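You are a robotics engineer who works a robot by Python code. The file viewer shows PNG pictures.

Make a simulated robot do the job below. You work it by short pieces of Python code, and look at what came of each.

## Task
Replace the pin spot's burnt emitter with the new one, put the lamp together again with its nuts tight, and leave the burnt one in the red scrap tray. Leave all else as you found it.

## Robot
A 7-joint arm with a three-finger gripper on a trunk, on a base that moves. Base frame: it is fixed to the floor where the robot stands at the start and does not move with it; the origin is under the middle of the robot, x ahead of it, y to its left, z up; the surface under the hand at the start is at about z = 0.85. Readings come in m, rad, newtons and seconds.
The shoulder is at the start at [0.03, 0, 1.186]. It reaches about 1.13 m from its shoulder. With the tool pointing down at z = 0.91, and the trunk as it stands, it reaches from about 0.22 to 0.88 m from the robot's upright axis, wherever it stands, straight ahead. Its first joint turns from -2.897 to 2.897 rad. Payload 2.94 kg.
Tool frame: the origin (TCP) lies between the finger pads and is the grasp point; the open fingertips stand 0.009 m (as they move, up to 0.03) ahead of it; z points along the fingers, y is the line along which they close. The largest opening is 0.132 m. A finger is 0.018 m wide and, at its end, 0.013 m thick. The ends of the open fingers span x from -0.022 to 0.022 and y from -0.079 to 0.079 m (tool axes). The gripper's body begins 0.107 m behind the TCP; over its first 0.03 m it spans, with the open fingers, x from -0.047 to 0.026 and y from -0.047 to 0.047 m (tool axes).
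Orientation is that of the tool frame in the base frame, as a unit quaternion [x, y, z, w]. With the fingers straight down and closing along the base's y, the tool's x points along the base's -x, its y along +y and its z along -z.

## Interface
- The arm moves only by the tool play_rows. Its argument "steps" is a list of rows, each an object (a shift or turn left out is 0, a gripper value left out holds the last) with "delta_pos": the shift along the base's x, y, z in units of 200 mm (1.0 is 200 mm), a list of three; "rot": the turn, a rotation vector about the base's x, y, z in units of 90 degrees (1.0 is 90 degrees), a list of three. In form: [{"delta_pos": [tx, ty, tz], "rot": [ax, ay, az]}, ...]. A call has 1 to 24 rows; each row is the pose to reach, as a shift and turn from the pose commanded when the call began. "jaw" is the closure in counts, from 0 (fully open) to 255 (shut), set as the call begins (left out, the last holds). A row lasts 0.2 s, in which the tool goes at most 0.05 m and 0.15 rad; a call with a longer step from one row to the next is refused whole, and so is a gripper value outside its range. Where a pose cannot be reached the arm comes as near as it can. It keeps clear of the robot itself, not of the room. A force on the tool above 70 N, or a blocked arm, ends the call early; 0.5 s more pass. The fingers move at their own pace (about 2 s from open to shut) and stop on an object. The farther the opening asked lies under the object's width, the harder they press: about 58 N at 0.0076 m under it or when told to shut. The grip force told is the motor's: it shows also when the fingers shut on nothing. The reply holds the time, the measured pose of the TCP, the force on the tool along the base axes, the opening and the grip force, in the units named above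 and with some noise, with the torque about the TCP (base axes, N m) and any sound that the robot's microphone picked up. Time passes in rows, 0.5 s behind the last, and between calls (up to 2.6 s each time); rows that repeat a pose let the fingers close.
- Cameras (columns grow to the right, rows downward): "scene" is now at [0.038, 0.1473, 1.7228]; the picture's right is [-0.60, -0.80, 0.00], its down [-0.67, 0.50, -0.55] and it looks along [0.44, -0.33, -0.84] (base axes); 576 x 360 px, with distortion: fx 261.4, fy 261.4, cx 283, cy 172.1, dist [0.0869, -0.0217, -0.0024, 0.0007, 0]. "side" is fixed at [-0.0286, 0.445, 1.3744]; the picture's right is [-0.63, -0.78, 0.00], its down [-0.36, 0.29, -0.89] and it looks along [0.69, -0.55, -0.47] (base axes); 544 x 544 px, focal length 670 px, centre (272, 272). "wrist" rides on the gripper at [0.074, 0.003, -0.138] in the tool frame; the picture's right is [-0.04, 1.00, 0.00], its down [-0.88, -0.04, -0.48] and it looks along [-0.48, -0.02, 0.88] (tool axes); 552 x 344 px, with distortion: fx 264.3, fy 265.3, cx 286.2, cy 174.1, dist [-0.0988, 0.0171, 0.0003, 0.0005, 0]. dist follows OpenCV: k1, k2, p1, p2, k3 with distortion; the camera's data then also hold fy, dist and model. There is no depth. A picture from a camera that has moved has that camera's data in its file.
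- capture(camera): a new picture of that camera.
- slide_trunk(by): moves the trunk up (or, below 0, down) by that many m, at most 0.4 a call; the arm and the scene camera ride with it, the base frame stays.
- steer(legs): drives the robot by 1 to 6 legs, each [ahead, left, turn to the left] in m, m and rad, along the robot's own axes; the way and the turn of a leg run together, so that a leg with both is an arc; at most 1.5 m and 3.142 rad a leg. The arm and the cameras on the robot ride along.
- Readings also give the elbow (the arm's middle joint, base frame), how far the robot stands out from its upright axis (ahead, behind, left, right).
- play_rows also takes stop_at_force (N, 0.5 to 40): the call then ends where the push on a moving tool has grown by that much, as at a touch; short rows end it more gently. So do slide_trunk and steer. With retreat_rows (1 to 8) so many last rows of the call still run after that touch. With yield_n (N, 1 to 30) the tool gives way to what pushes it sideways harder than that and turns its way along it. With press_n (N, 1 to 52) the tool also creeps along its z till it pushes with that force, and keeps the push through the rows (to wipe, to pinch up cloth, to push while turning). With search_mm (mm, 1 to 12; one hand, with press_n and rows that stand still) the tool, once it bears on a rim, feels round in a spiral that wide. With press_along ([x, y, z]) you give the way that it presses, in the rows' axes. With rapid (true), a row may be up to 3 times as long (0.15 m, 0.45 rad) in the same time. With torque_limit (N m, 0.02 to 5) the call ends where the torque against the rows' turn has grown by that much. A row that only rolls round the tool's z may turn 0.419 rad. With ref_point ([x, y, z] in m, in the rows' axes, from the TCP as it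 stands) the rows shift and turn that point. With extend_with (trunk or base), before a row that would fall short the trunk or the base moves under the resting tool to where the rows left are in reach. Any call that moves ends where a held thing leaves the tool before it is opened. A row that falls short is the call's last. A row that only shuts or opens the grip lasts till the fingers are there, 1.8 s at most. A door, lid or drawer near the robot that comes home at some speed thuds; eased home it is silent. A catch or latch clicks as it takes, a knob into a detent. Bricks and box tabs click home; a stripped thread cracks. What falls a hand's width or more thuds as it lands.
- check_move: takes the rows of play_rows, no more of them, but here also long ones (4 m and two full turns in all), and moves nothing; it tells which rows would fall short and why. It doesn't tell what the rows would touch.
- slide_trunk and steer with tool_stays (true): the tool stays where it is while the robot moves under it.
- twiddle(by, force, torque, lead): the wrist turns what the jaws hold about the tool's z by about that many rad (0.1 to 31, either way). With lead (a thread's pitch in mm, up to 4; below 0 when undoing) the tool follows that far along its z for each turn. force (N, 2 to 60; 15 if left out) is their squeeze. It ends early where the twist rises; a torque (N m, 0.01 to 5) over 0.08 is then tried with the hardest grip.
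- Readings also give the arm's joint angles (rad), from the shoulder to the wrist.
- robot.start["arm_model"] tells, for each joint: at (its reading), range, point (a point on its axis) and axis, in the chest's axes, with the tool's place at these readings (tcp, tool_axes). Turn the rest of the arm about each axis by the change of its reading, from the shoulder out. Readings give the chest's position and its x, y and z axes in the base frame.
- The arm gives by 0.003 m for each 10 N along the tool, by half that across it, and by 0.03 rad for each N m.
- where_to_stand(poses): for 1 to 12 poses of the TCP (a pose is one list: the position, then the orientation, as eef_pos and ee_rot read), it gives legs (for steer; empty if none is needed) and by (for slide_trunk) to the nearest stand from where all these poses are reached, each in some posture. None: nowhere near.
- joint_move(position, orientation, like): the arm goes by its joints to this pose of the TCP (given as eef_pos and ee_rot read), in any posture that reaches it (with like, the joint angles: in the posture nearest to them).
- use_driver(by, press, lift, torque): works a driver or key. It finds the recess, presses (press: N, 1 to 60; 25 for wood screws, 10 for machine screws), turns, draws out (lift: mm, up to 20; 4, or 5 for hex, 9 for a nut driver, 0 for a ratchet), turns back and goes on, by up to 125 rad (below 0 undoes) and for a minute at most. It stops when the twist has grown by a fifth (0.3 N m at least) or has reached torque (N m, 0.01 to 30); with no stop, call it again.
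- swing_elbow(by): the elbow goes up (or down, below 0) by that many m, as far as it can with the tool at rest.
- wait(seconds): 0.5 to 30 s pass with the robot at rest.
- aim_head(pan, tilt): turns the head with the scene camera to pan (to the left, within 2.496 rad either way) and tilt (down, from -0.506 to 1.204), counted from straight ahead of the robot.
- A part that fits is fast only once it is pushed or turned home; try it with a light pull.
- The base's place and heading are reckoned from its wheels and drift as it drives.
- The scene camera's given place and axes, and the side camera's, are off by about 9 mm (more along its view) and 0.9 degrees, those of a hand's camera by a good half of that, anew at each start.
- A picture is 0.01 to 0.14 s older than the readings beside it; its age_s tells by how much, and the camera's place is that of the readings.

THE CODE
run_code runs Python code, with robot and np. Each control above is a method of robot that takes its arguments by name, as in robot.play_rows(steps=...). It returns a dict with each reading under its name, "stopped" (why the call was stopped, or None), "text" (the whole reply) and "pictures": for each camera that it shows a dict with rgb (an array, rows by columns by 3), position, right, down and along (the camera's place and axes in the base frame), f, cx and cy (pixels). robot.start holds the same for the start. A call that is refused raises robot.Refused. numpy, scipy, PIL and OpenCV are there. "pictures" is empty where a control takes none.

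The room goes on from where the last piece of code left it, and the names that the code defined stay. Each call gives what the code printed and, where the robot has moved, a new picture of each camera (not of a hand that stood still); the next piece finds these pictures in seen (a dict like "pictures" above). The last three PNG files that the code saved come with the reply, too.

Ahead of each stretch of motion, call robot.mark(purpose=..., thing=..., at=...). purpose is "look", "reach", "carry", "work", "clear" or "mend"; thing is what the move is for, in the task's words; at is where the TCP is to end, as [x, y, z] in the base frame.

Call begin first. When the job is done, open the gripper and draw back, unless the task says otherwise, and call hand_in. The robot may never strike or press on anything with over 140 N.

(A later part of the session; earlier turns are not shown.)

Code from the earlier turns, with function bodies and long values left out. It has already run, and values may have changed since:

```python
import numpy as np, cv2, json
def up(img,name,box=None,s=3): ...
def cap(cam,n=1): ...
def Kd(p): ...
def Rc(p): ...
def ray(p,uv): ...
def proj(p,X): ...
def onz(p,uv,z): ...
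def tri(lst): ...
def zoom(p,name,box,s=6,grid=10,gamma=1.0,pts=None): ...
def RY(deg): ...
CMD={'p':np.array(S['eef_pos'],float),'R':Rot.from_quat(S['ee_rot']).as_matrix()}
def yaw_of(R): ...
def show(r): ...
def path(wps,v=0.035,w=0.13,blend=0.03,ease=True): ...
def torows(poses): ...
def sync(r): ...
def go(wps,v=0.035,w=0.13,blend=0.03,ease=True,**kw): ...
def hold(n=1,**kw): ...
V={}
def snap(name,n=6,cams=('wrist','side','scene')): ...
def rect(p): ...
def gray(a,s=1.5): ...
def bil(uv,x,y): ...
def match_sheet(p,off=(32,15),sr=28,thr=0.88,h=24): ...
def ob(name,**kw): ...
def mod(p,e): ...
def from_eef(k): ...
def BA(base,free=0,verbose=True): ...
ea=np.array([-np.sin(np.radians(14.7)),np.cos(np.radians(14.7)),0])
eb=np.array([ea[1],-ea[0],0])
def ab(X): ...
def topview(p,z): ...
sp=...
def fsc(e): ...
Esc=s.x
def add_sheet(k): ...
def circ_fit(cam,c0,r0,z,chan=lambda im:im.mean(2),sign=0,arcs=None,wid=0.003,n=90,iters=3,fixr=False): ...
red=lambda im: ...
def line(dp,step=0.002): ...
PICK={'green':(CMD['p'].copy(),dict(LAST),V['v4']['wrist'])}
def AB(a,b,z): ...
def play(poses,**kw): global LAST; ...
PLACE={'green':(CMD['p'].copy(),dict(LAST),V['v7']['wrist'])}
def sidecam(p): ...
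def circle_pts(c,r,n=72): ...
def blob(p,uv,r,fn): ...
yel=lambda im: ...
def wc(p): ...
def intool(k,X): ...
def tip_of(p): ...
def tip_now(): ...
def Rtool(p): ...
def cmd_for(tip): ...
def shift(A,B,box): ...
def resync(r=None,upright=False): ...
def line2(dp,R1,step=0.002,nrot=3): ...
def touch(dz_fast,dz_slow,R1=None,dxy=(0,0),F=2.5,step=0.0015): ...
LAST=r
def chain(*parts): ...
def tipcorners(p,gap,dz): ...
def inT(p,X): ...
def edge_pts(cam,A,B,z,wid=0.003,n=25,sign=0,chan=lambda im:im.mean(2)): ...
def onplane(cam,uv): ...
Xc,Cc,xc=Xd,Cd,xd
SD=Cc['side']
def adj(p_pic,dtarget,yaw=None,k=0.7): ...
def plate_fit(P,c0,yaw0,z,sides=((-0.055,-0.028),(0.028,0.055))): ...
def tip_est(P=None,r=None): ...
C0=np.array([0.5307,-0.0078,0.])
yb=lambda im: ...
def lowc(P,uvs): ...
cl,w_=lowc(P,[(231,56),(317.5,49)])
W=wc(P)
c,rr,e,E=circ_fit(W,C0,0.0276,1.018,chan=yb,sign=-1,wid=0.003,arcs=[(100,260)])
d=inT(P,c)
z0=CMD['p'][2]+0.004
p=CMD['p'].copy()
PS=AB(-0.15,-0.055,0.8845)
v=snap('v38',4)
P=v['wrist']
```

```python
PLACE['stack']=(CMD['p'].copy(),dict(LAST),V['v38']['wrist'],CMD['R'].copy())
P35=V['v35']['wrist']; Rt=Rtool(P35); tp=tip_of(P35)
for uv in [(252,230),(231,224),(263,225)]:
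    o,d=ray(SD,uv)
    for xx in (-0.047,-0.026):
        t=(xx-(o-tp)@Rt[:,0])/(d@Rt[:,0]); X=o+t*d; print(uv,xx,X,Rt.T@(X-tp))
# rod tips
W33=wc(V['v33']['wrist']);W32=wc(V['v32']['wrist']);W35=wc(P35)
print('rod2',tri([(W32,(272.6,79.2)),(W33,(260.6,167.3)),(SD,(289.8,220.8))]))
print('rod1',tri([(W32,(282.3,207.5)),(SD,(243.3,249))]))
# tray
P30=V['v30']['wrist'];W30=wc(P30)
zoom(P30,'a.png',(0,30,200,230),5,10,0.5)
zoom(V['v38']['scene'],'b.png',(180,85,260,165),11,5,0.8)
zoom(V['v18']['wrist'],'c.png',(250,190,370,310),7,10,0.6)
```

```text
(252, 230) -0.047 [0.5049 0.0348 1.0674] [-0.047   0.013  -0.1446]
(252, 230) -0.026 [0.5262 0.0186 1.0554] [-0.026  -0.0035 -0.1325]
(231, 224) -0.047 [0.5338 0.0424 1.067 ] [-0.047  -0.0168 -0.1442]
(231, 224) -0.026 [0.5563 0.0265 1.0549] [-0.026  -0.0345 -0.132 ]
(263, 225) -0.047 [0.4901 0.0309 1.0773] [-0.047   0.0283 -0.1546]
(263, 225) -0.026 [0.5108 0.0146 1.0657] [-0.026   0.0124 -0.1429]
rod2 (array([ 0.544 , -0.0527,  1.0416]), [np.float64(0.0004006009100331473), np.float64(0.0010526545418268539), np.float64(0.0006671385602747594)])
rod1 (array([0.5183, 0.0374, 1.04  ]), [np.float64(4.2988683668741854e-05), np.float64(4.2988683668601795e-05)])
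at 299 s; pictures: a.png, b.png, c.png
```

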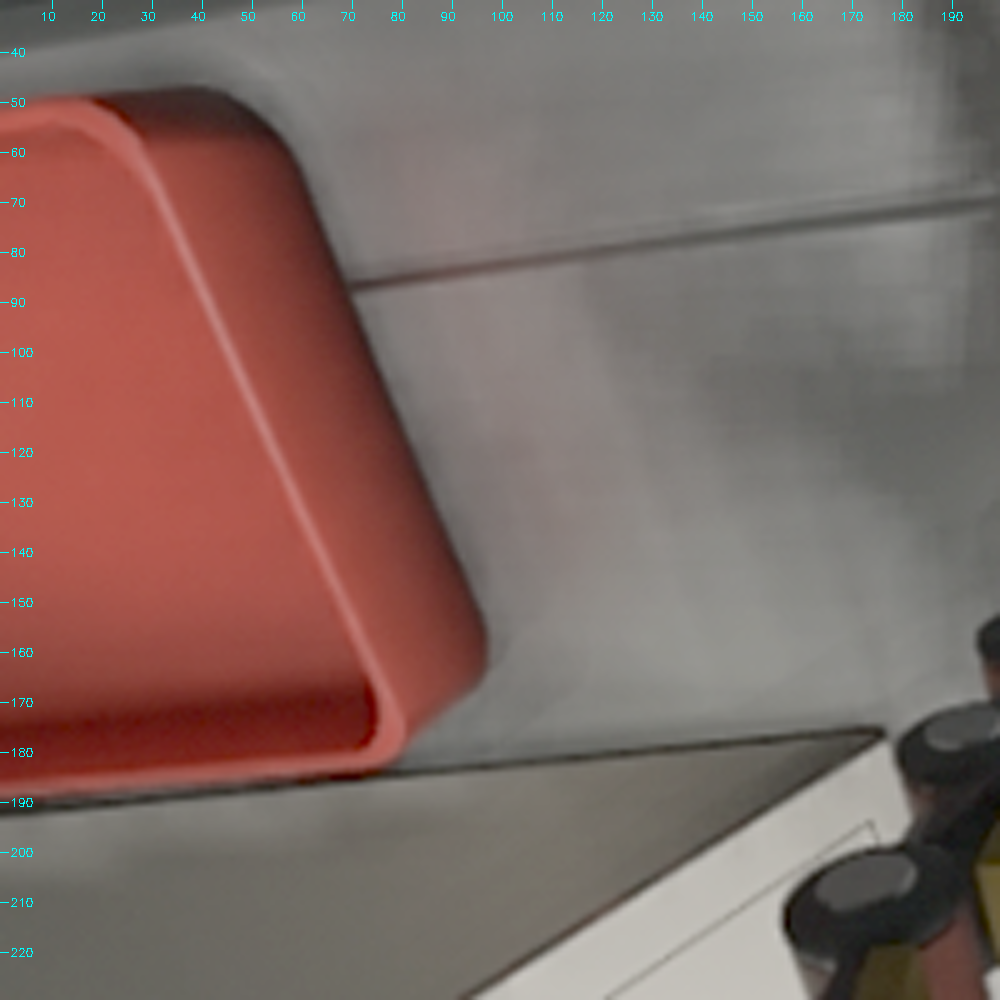

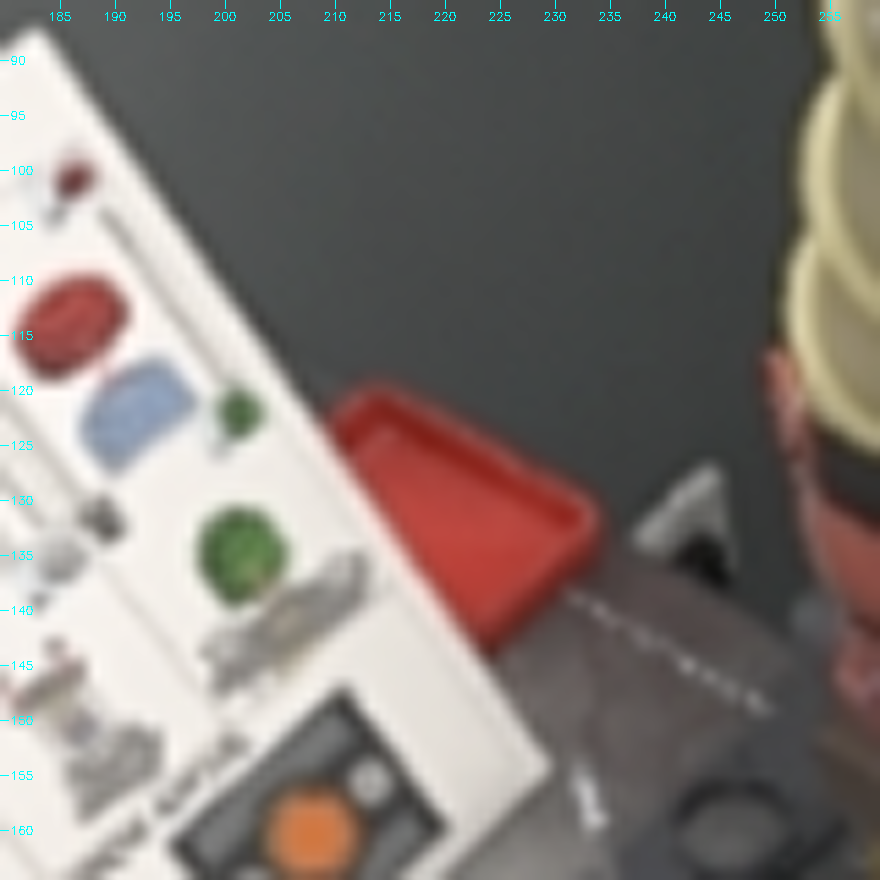

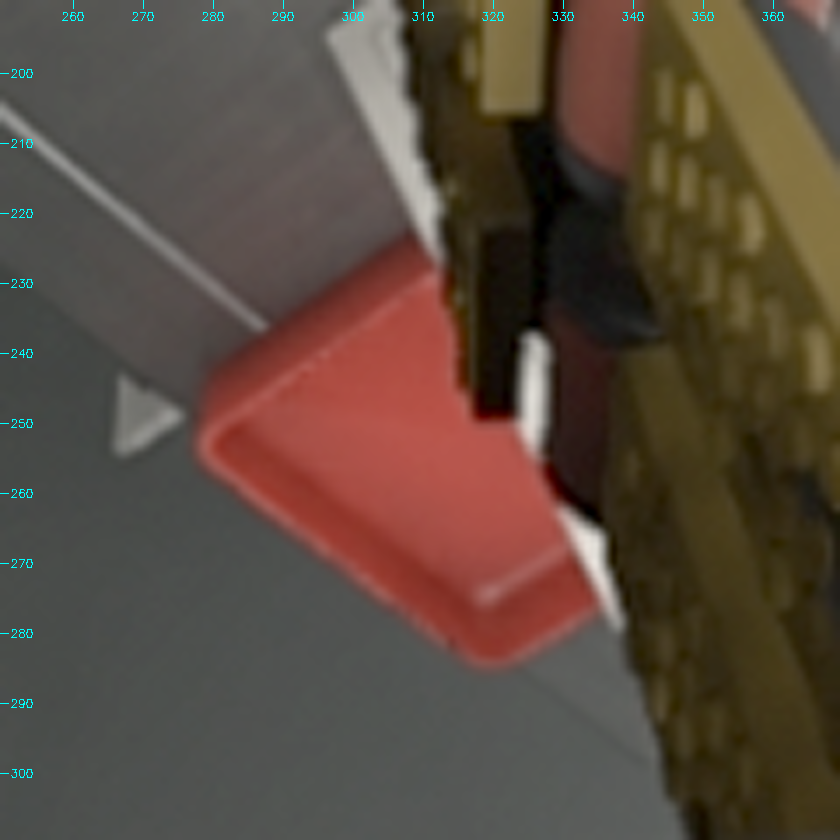

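```python
W18=Cc['v18']; 
def fsc(e,scn): 
    q=mod(scn,e); return np.r_[np.concatenate([(proj(q,Xc[n])[0]-uv)/0.5 for n,uv in sp.items() if n in Xc and n[0]!='s']),e[:3]/0.008,e[3:]/0.012]
SC=mod(V['v38']['scene'],Esc)
Lc=C0.copy()
X,e=tri([(W30,(22,52)),(W18,(278.5,253.5))]); print('near right rim',X,ab(X),e)
X,e=tri([(W30,(22,52)),(SD,(252,252))]); print('near right rim',X,ab(X),e)
for zr in (0.875,0.88):
    print(zr,'NL',ab(onz(W30,(79,181),zr)),'NR',ab(onz(W30,(22,52),zr)),ab(onz(W18,(278.5,253.5),zr)),'FR',ab(onz(W18,(320,284.5),zr)),'far edge',ab(onz(W18,(334,277),zr)),'left edge',ab(onz(W30,(0,188),zr)),'right edge',ab(onz(W18,(300,270.5),zr)),'near edge',ab(onz(W30,(50,112),zr)))
print('foot',ab(onz(W30,(70,87),0.85)),ab(onz(W30,(96,158),0.85)))
print('stand foot',ab(onz(W30,(176,176),0.85)),ab(onz(W30,(0,192),0.85)))
print('sheet top right',ab(onplane(SD,(161.5,115))), 'bottom right',ab(onplane(W30,(177,177))))
```

```text
near right rim [ 0.7787 -0.1699  0.8725] [-0.2197  0.1988  0.8725] [np.float64(0.00013907857609379664), np.float64(0.00013907857609368832)]
near right rim [ 0.7773 -0.1702  0.8738] [-0.2197  0.1973  0.8738] [np.float64(4.393494325401815e-07), np.float64(4.3934943264882097e-07)]
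0.875 NL [-0.1392  0.1948  0.875 ] NR [-0.2196  0.1962  0.875 ] [-0.2182  0.1971  0.875 ] FR [-0.2125  0.309   0.875 ] far edge [-0.181   0.3097  0.875 ] left edge [-0.1361  0.2604  0.875 ] right edge [-0.2168  0.2541  0.875 ] near edge [-0.1862  0.194   0.875 ]
0.88 NL [-0.142  0.19   0.88 ] NR [-0.2196  0.1913  0.88  ] [-0.2148  0.1933  0.88  ] FR [-0.2093  0.3036  0.88  ] far edge [-0.1782  0.3042  0.88  ] left edge [-0.139   0.2533  0.88  ] right edge [-0.2135  0.2495  0.88  ] near edge [-0.1873  0.1892  0.88  ]
foot [-0.1957  0.1959  0.85  ] [-0.1442  0.1965  0.85  ]
stand foot [-0.1265  0.1386  0.85  ] [-0.118   0.2984  0.85  ]
sheet top right [0.0678 0.0915 1.1832] bottom right [-0.2401  0.0365  1.0585]
at 299 s; pictures: none, as the robot has not moved
```

```python
robot.mark(purpose='clear',thing='stack of five rings',at=[0.515,-0.164,1.02])
r=hold(1,jaw=116)
v=snap('v39',4,('wrist','side'))
t5=cmd_for([C0[0],C0[1],0.9055])
robot.mark(purpose='reach',thing='burnt emitter',at=[float(x) for x in t5])
p=CMD['p'].copy()
r=go([(np.r_[p[:2],1.02],None),(np.r_[p[:2],1.10],None),(np.r_[t5[:2],1.10],None),(np.r_[t5[:2],1.04],None),(np.r_[t5[:2],0.965],None)],v=0.035,blend=0.035)
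v=snap('v40'); P=v['wrist'];W=wc(P); print(tip_of(P),tip_est(P),Rtool(P)[:2,2])
br=lambda im:im[...,0]-im[...,2]
c1,rr,e,E=circ_fit(W,C0,0.011,0.919,chan=br,sign=+1,wid=0.004); print(c1,rr,e,inT(P,c1))
c2,rr,e,E2=circ_fit(W,C0,0.0276,0.913,chan=br,sign=-1,wid=0.003,arcs=[(-100,100)]); print(c2,rr,e,inT(P,c2))
zoom(P,'a.png',(190,40,370,220),6,10,0.55,np.vstack([E,E2]))
zoom(v['side'],'b.png',(205,170,400,375),5,10,0.55)
```

```text
t 299.9 pos [ 0.5148 -0.1643  0.8838] err mm [-2.7 -1.7  0.5] yaw 105.0 tilt [ 0. -0.] F [0.3, -0.6, -0.1] T [0.01, -0.01, -0.01] gap 0.072 gf 0.3 stopped None
  | mean force: [0.12, 0.47, -1.64]
  | joints allow a turn about the tool's z of: [5.061, -0.698]
t 304.5 pos [ 0.5323 -0.0048  0.9644] err mm [-1.  -1.  -0.6] yaw 105.0 tilt [ 0.0016 -0.0012] F [-0.1, 0.6, 0.1] T [0.0, -0.02, 0.01] gap 0.072 gf 0.1 stopped None
  | joints allow a turn about the tool's z of: [4.712, -1.047]
[ 0.5316 -0.0065  0.937 ] [ 0.5321 -0.0069  0.937 ] [ 0.0018 -0.0003]
[ 0.531  -0.0068  0.919 ] 0.011875661353421722 0.00012209954169300694 [0.0001 0.0007 0.018 ]
[ 0.5309 -0.0064  0.913 ] 0.027887425222822355 8.421976512035245e-05 [-0.0003  0.0008  0.024 ]
at 305 s; pictures: scene, wrist, side, a.png, b.png
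```

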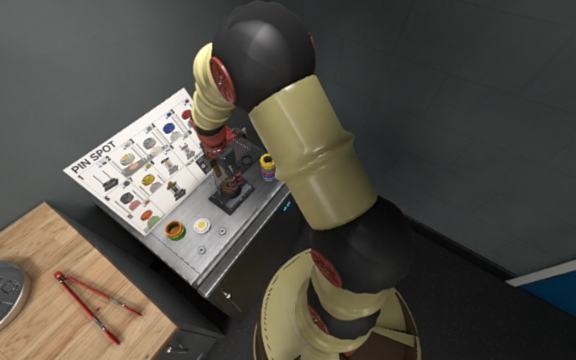

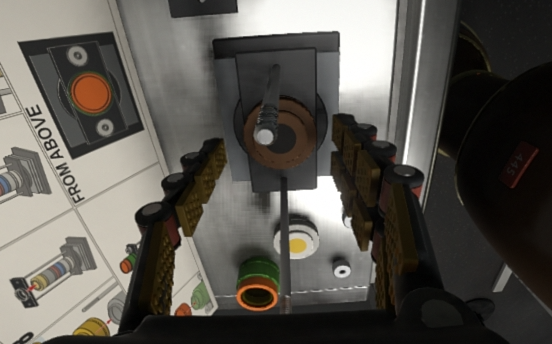

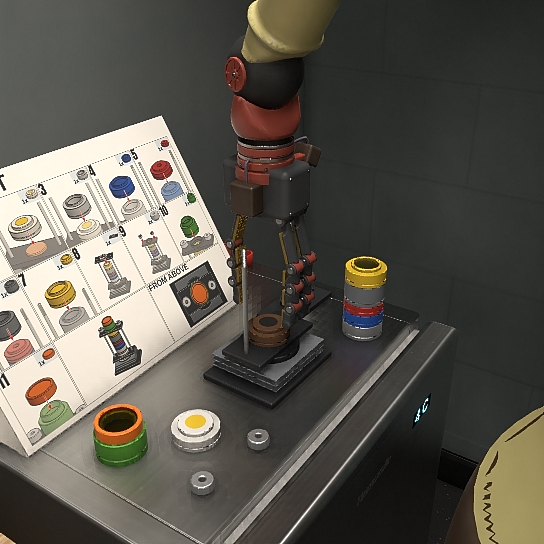

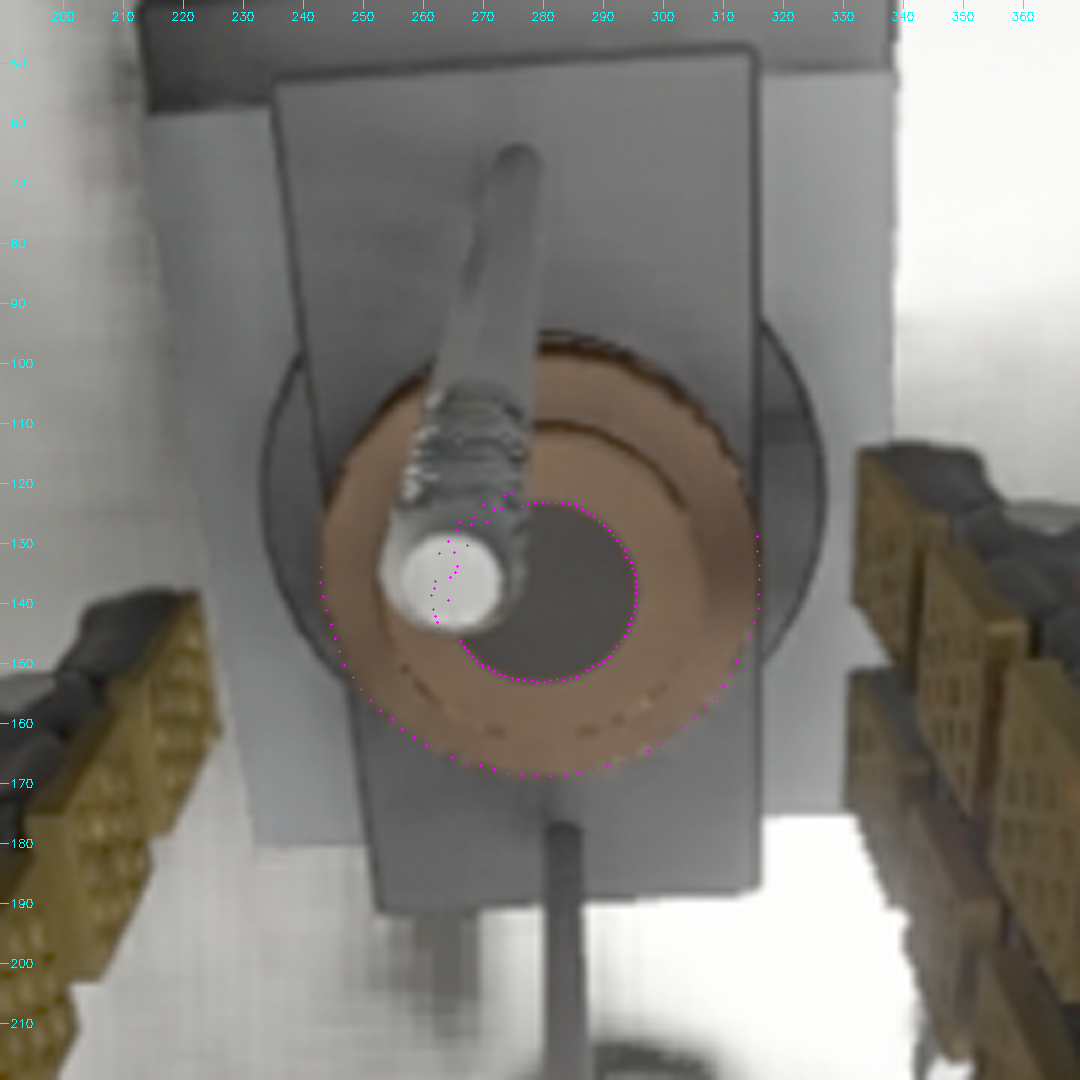

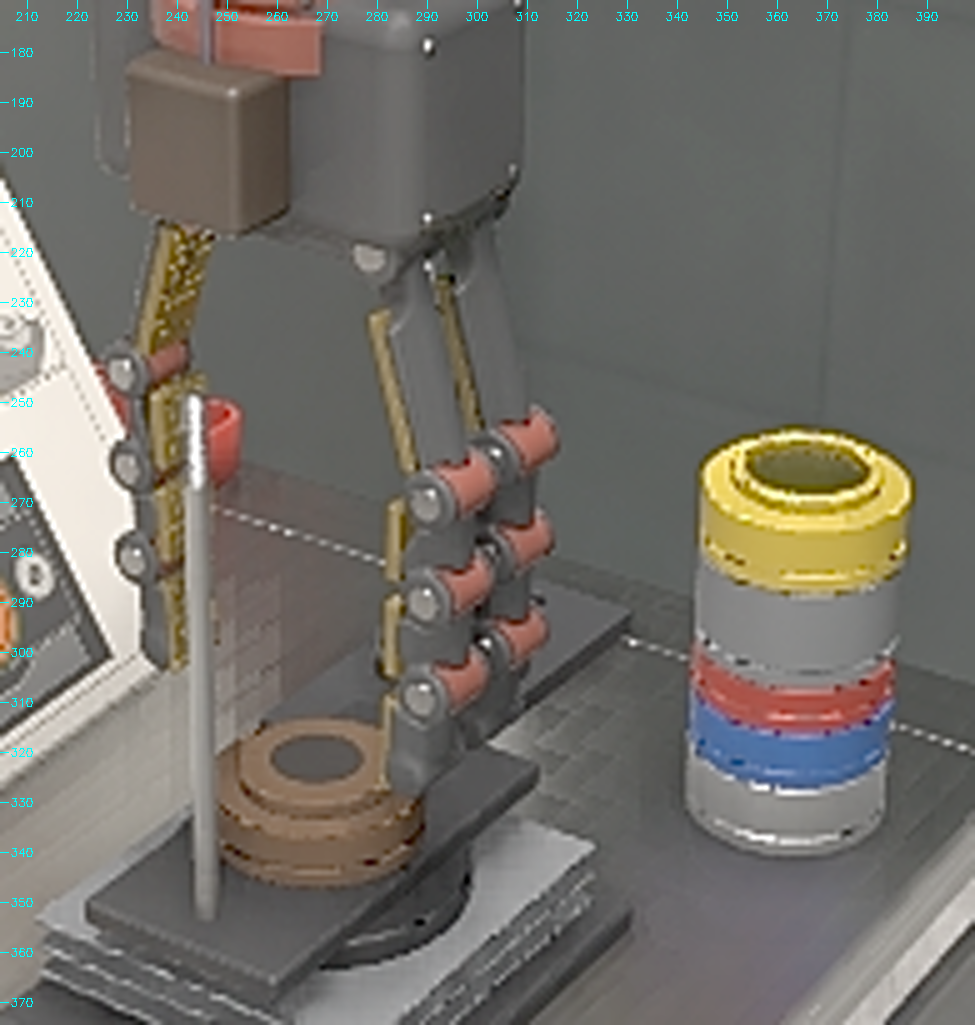

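```python
te=tip_est(P)
r=go([(CMD['p']-0.0009*eb+[0,0,0.9058-te[2]],None)],v=0.012,jaw=130)
v=snap('v41',4,('wrist','side')); P=v['wrist'];W=wc(P); print(tip_of(P),tip_est(P))
c1,rr,e,E=circ_fit(W,C0,0.0119,0.919,chan=br,sign=+1,wid=0.004); d=inT(P,c1); print(c1,rr,e,d)
if abs(d[1])<0.0011 and abs(d[0])<0.002 and 0.9038<tip_est(P)[2]<0.908:
    r=hold(3,jaw=158)
    v=snap('v42'); P=v['wrist']; W=wc(P); print(tip_of(P),tip_est(P))
    c1,rr,e,E=circ_fit(W,C0,0.0119,0.919,chan=br,sign=+1,wid=0.004); print(c1,rr,e,inT(P,c1))
zoom(P,'a.png',(190,40,370,220),4,10,0.55,E)
zoom(v['side'],'b.png',(205,200,335,375),6,10,0.55)
```

```text
t 305.9 pos [ 0.5321 -0.0048  0.9333] err mm [-0.3 -0.8 -0.5] yaw 105.0 tilt [-0.0012 -0.0016] F [-0.1, 0.0, -0.2] T [0.02, -0.03, 0.01] gap 0.0653 gf 0.1 stopped None
  | joints allow a turn about the tool's z of: [4.712, -1.047]
[ 0.5308 -0.0074  0.9072] [ 0.5316 -0.0073  0.9065]
[ 0.5307 -0.0075  0.919 ] 0.01197398355040008 0.0001356778883393507 [ 0.0001  0.0002 -0.0118]
t 307.4 pos [ 0.531  -0.0052  0.934 ] err mm [-1.4 -1.2  0.2] yaw 105.0 tilt [0.0012 0.0016] F [-1.1, -1.0, 0.9] T [-0.07, 0.01, 0.02] gap 0.0549 gf 26.4 stopped None
  | mean force: [0.03, -0.26, -0.05]
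  | joints allow a turn about the tool's z of: [4.712, -1.047]
[ 0.5315 -0.0072  0.9071] [ 0.5313 -0.0074  0.9068]
[ 0.5314 -0.0064  0.919 ] 0.012033541405464445 9.020480649445366e-05 [-0.0008 -0.0001 -0.0119]
at 307 s; pictures: scene, wrist, side, a.png, b.png
```

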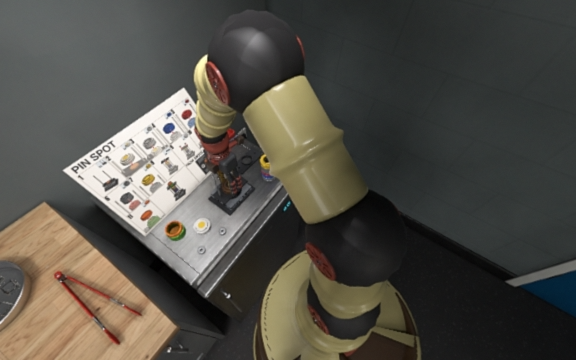

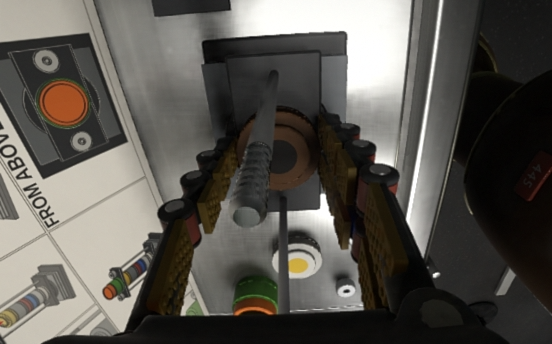

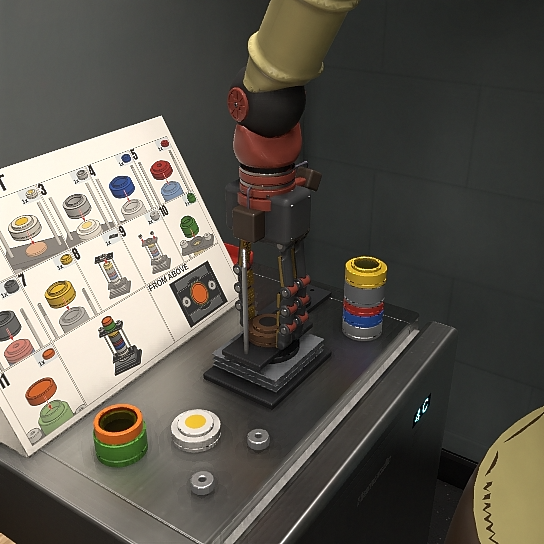

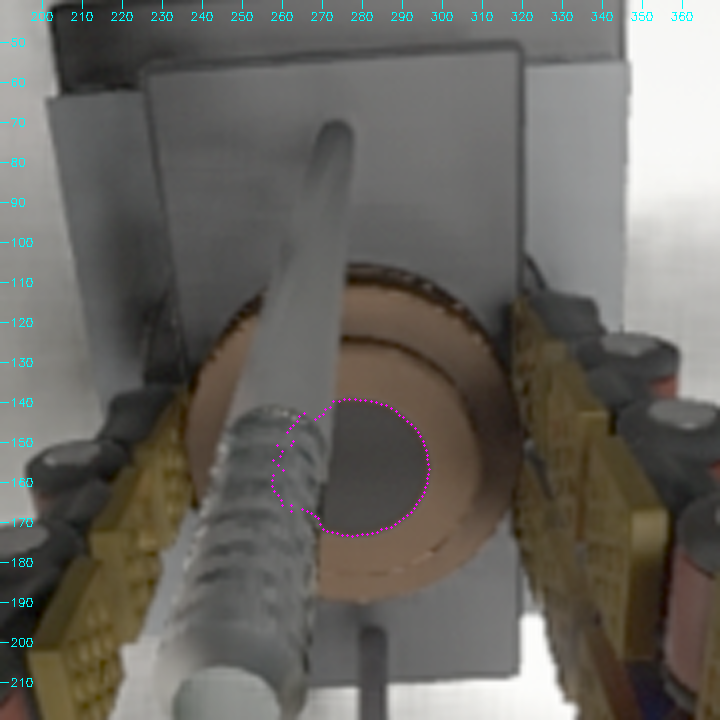

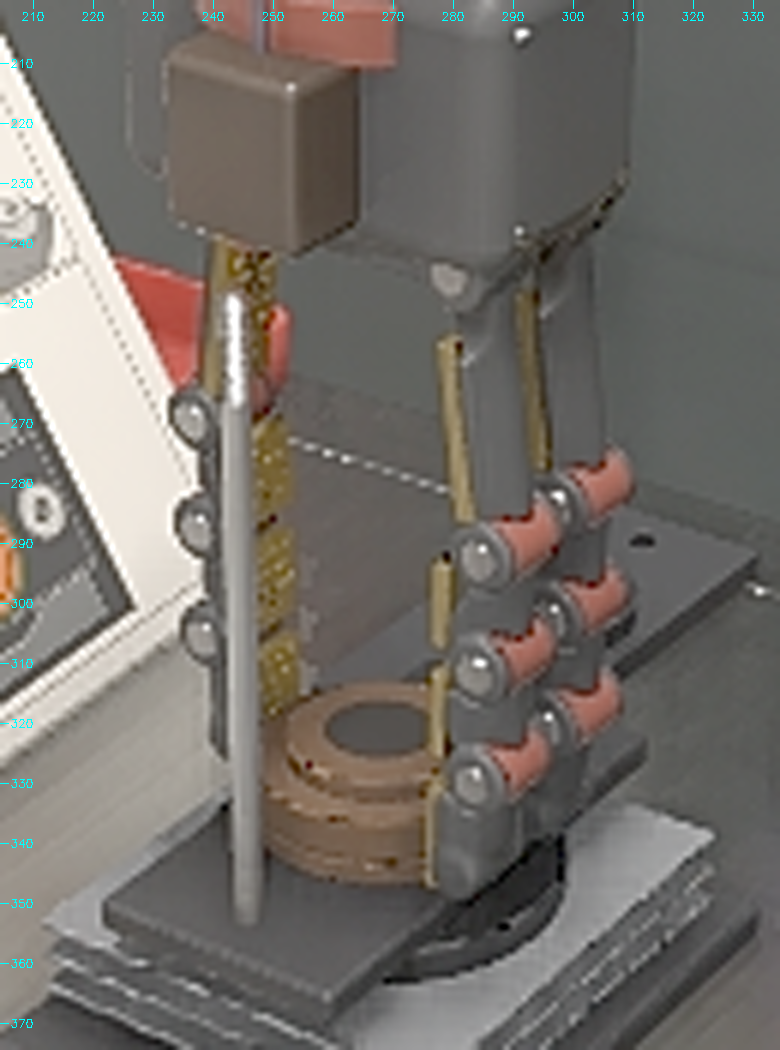

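```python
PICK['burnt']=(CMD['p'].copy(),dict(LAST),V['v42']['wrist'],CMD['R'].copy())
def ABt(a,b,z): return cmd_for(C0+a*ea+b*eb+[0,0,z])
PT=ABt(-0.181,0.252,0.862)
robot.mark(purpose='carry',thing='burnt emitter',at=[float(x) for x in PT])
r=play(line([0,0,0.014],0.0045),stop_at_force=12)
assert r['stopped'] is None
v=snap('v43',4,('wrist','side'))
zoom(v['side'],'b.png',(205,260,335,375),6,10,0.55)
print(robot.check_move(steps=torows([(PT,CMD['R'])]))['text'])
```

```text
t 308.6 pos [ 0.5328 -0.0057  0.9484] err mm [ 0.4 -1.7  0.6] yaw 105.0 tilt [0.0012 0.0016] F [0.2, 0.1, 0.3] T [0.02, 0.01, -0.02] gap 0.0549 gf 26.1 stopped None
  | joints allow a turn about the tool's z of: [4.712, -1.047]
every row is in reach
at 309 s; pictures: scene, wrist, side, b.png
```

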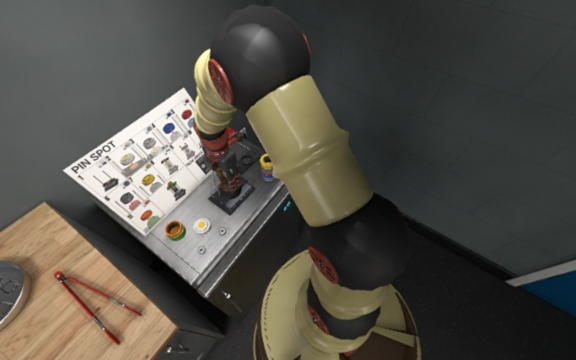

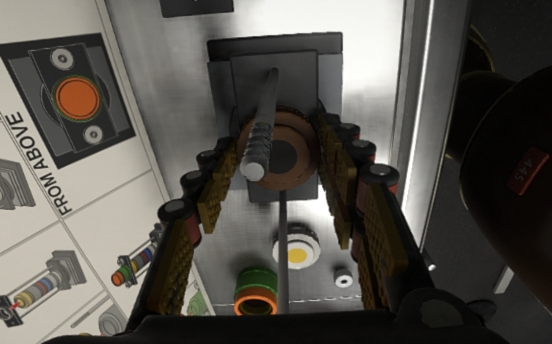

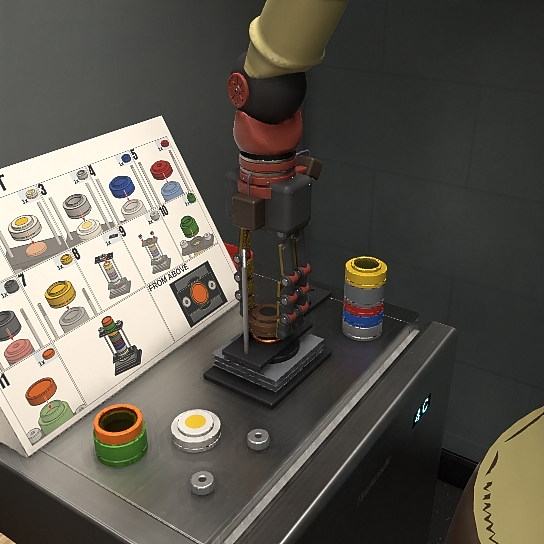

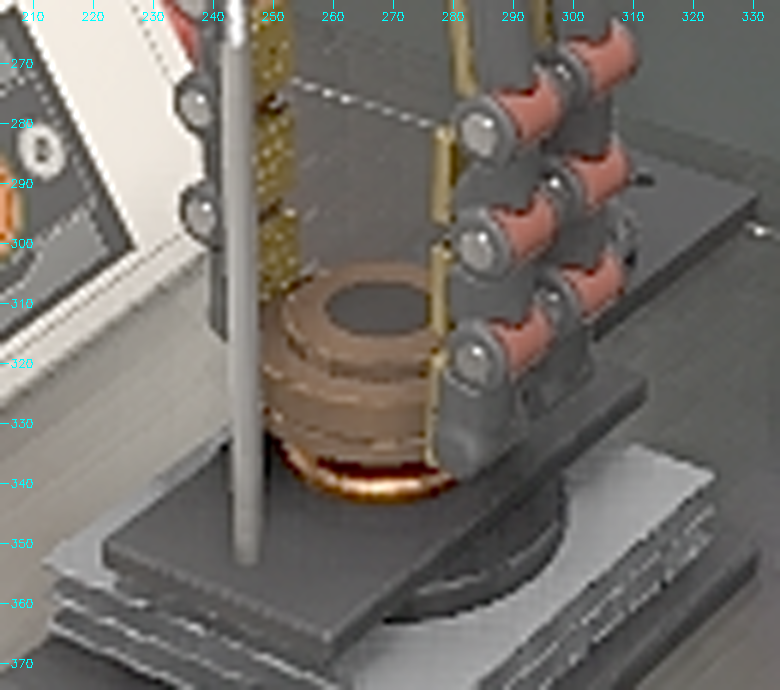

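```python
r=go([(ABt(0,0.025,0.945),None),(ABt(0,0.088,0.95),None),(ABt(-0.185,0.09,0.95),None),(ABt(-0.182,0.25,0.935),None)],v=0.032,blend=0.04)
v=snap('v44',4); P=v['wrist'];W=wc(P); print(tip_est(P),ab(tip_est(P)),LAST['elbow'])
def rect_pts(a0,a1,b0,b1,z,n=12):
    t=np.linspace(0,1,n); L=[(a0+(a1-a0)*s,b) for s in t for b in (b0,b1)]+[(a,b0+(b1-b0)*s) for s in t for a in (a0,a1)]
    return np.array([C0+a*ea+b*eb+[0,0,z] for a,b in L])
zoom(P,'a.png',(150,20,410,280),4,10,0.6,proj(W,rect_pts(-0.218,-0.136,0.196,0.312,0.8735)))
zoom(v['side'],'b.png',(130,20,330,300),4,20,0.6)
```

```text
t 312.9 pos [ 0.819  -0.1186  0.9607] err mm [-2.3 -2.2 -0.3] yaw 105.0 tilt [ 0. -0.] F [1.2, -0.8, -1.2] T [0.0, -0.01, -0.03] gap 0.0549 gf 26.6 stopped None
  | joints allow a turn about the tool's z of: [4.887, -0.873]
[ 0.8196 -0.12    0.9335] [-0.1818  0.251   0.9335] [0.424, -0.0617, 1.3731]
at 313 s; pictures: scene, wrist, side, a.png, b.png
```

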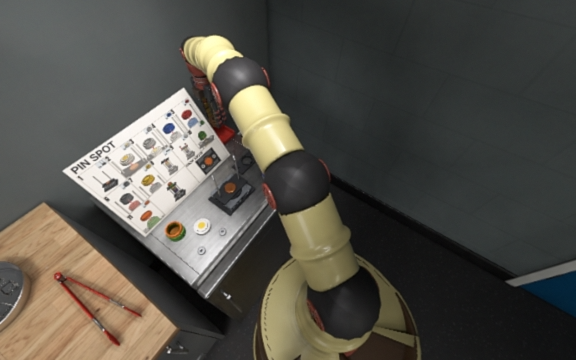

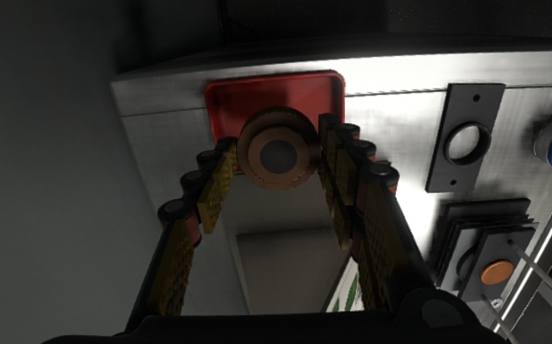

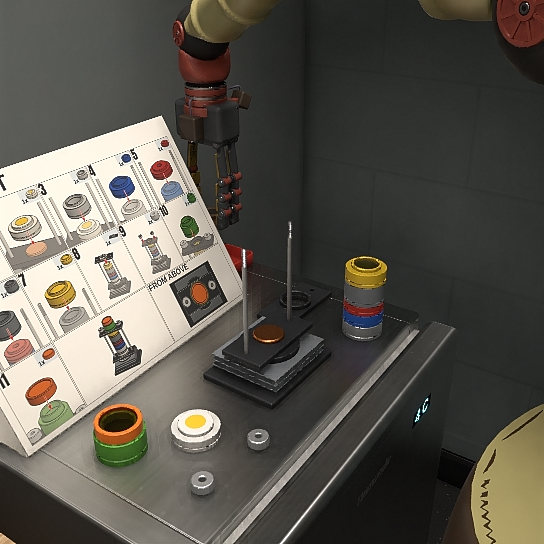

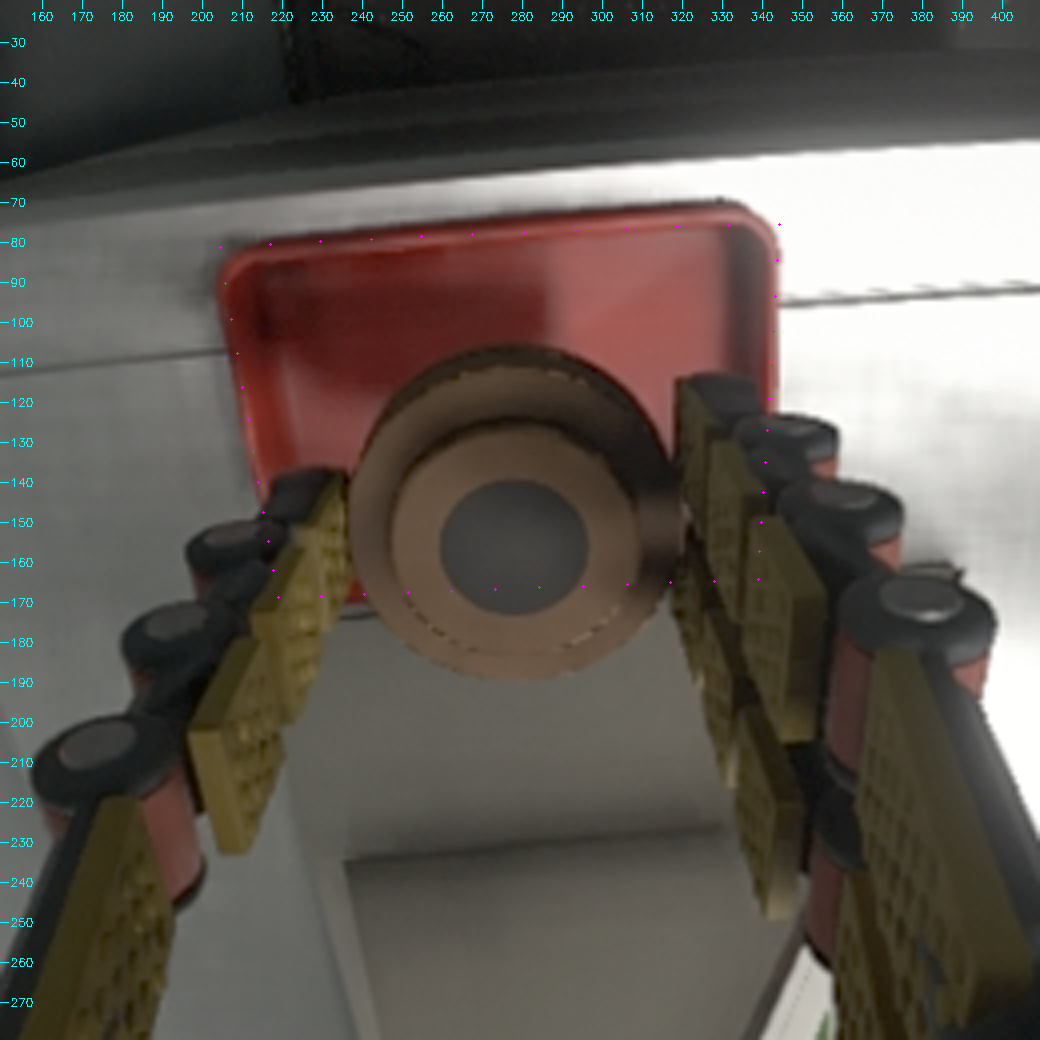

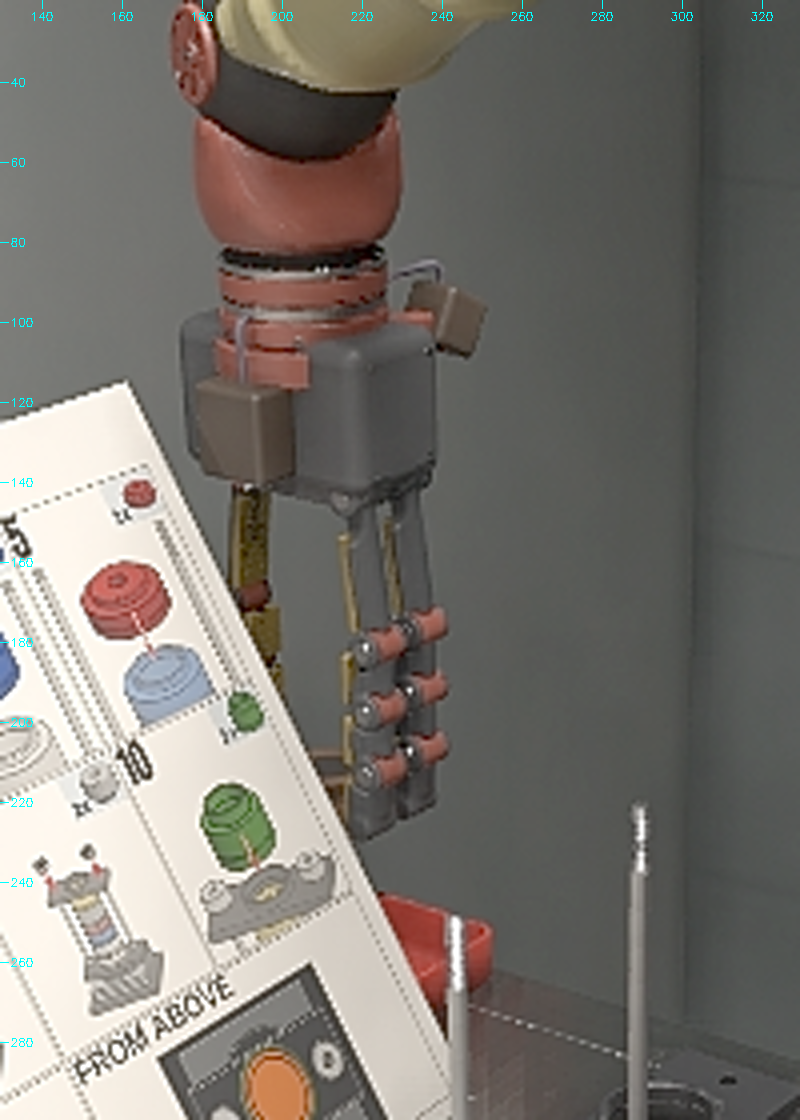

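```python
te=tip_est(P)
r=go([(CMD['p']+0.003*ea+0.0035*eb+[0,0,-0.02],None),(CMD['p']+0.003*ea+0.0035*eb+[0,0,0.885-te[2]],None)],v=0.018,blend=0.01)
print(ab(tip_est()))
assert r['stopped'] is None and np.linalg.norm(r['ft_force'])<3
r=touch(0.017,0.014,F=3)
v=snap('v45',4); P=v['wrist'];W=wc(P); print(tip_est(P),ab(tip_est(P)))
zoom(P,'a.png',(150,20,410,280),4,10,0.6)
```

```text
t 314.4 pos [ 0.822  -0.1152  0.9121] err mm [-1.9 -2.6 -0.4] yaw 105.0 tilt [ 0. -0.] F [0.2, -0.1, -0.5] T [0.0, 0.0, 0.02] gap 0.0549 gf 26.3 stopped None
  | joints allow a turn about the tool's z of: [4.887, -1.047]
[-0.1794  0.2544  0.8849]
t 317.7 pos [ 0.8231 -0.1153  0.8868] err mm [-0.8 -2.7  1. ] yaw 105.0 tilt [ 0. -0.] F [0.4, 0.8, -0.1] T [-0.02, 0.04, -0.06] gap 0.0549 gf 25.9 stopped stopped in row 14: the force on the tool changed by as much as was asked; the commanded pose now lies on the row's line, as far along as the tool got
  | joints allow a turn about the tool's z of: [4.887, -1.047]
  | stopped in row 14: the force on the tool changed by as much as was asked; the commanded pose now lies on the row's line, as far along as the tool got
[ 0.8226 -0.1167  0.8599] [-0.1794  0.2547  0.8599]
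at 318 s; pictures: scene, wrist, side, a.png
```

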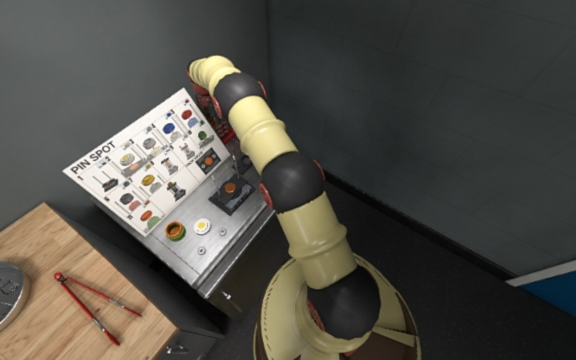

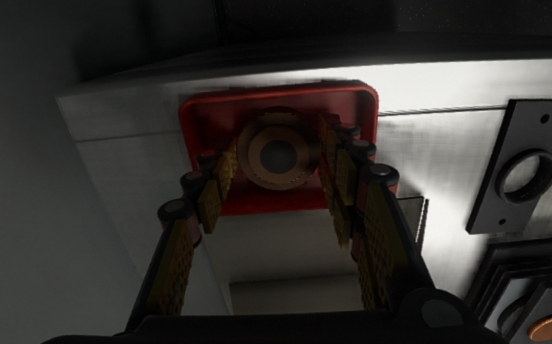

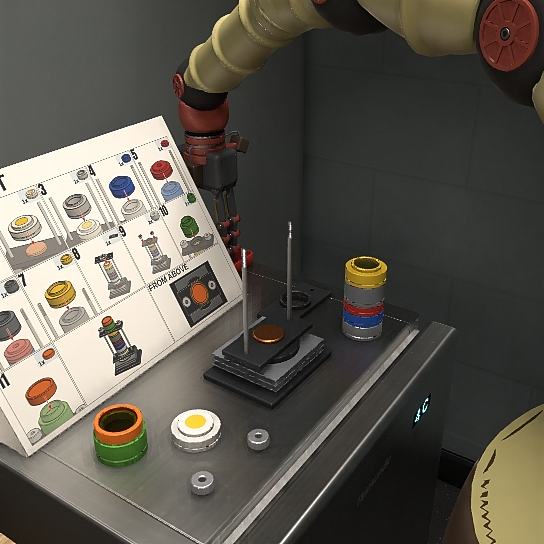

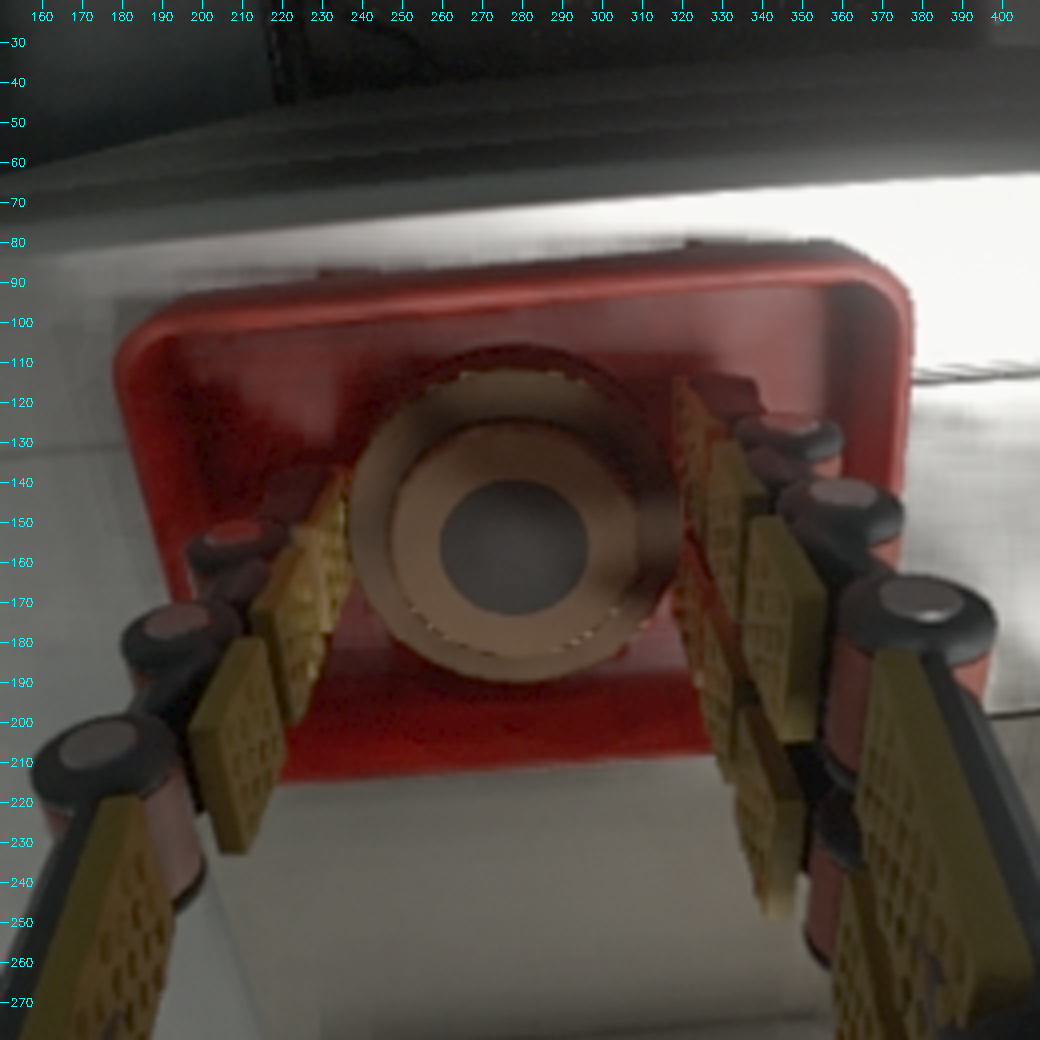

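```python
robot.mark(purpose='clear',thing='burnt emitter',at=[0.82,-0.116,0.96])
r=hold(1,jaw=128)
EM=Xc['emit'].copy(); t6=cmd_for([EM[0],EM[1],0.858])
robot.mark(purpose='reach',thing='new emitter',at=[float(x) for x in t6])
p=CMD['p'].copy()
r=go([(p+[0,0,0.065]-0.002*ea,None),(ABt(-0.18,0.10,1.04),None),(ABt(-0.10,0.04,1.085),None),(np.r_[t6[:2],1.111],RY(75)),(t6+[0,0,0.04],None)],v=0.042,blend=0.045)
v=snap('v46'); P=v['wrist'];W=wc(P); print(tip_of(P),tip_est(P),Rtool(P)[:2,2])
yb2=lambda im:(im[...,0]+im[...,1])/2-im[...,2]
c1,rr,e,E=circ_fit(W,EM,0.012,0.870,chan=yb2,sign=-1,wid=0.005); print(c1,rr,e,inT(P,c1))
zoom(P,'a.png',(150,20,410,280),4,10,0.8,E)
zoom(v['scene'],'b.png',(180,85,290,215),7,10,0.8)
```

```text
t 318.5 pos [ 0.8217 -0.1151  0.8881] err mm [-2.2 -2.5  2.3] yaw 105.0 tilt [-0.0028 -0.0004] F [0.0, 0.1, -0.2] T [0.02, 0.02, 0.01] gap 0.066 gf 0.6 stopped None
  | mean force: [0.14, 0.03, 0.07]
  | joints allow a turn about the tool's z of: [4.887, -1.047]
t 323.5 pos [0.4817 0.1419 0.9257] err mm [-1.6 -0.7  1.7] yaw 74.9 tilt [-0.0064 -0.0049] F [0.7, 0.4, 0.1] T [-0.01, 0.01, 0.02] gap 0.066 gf 0.3 stopped None
  | joints allow a turn about the tool's z of: [4.014, -1.92]
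[0.4811 0.1395 0.8985] [0.4815 0.1395 0.8984] [-0.007 -0.006]
[0.4808 0.1387 0.87  ] 0.01179643026716712 2.7031484141307183e-05 [ 0.0006 -0.0001  0.0285]
at 324 s; pictures: scene, wrist, side, a.png, b.png
```

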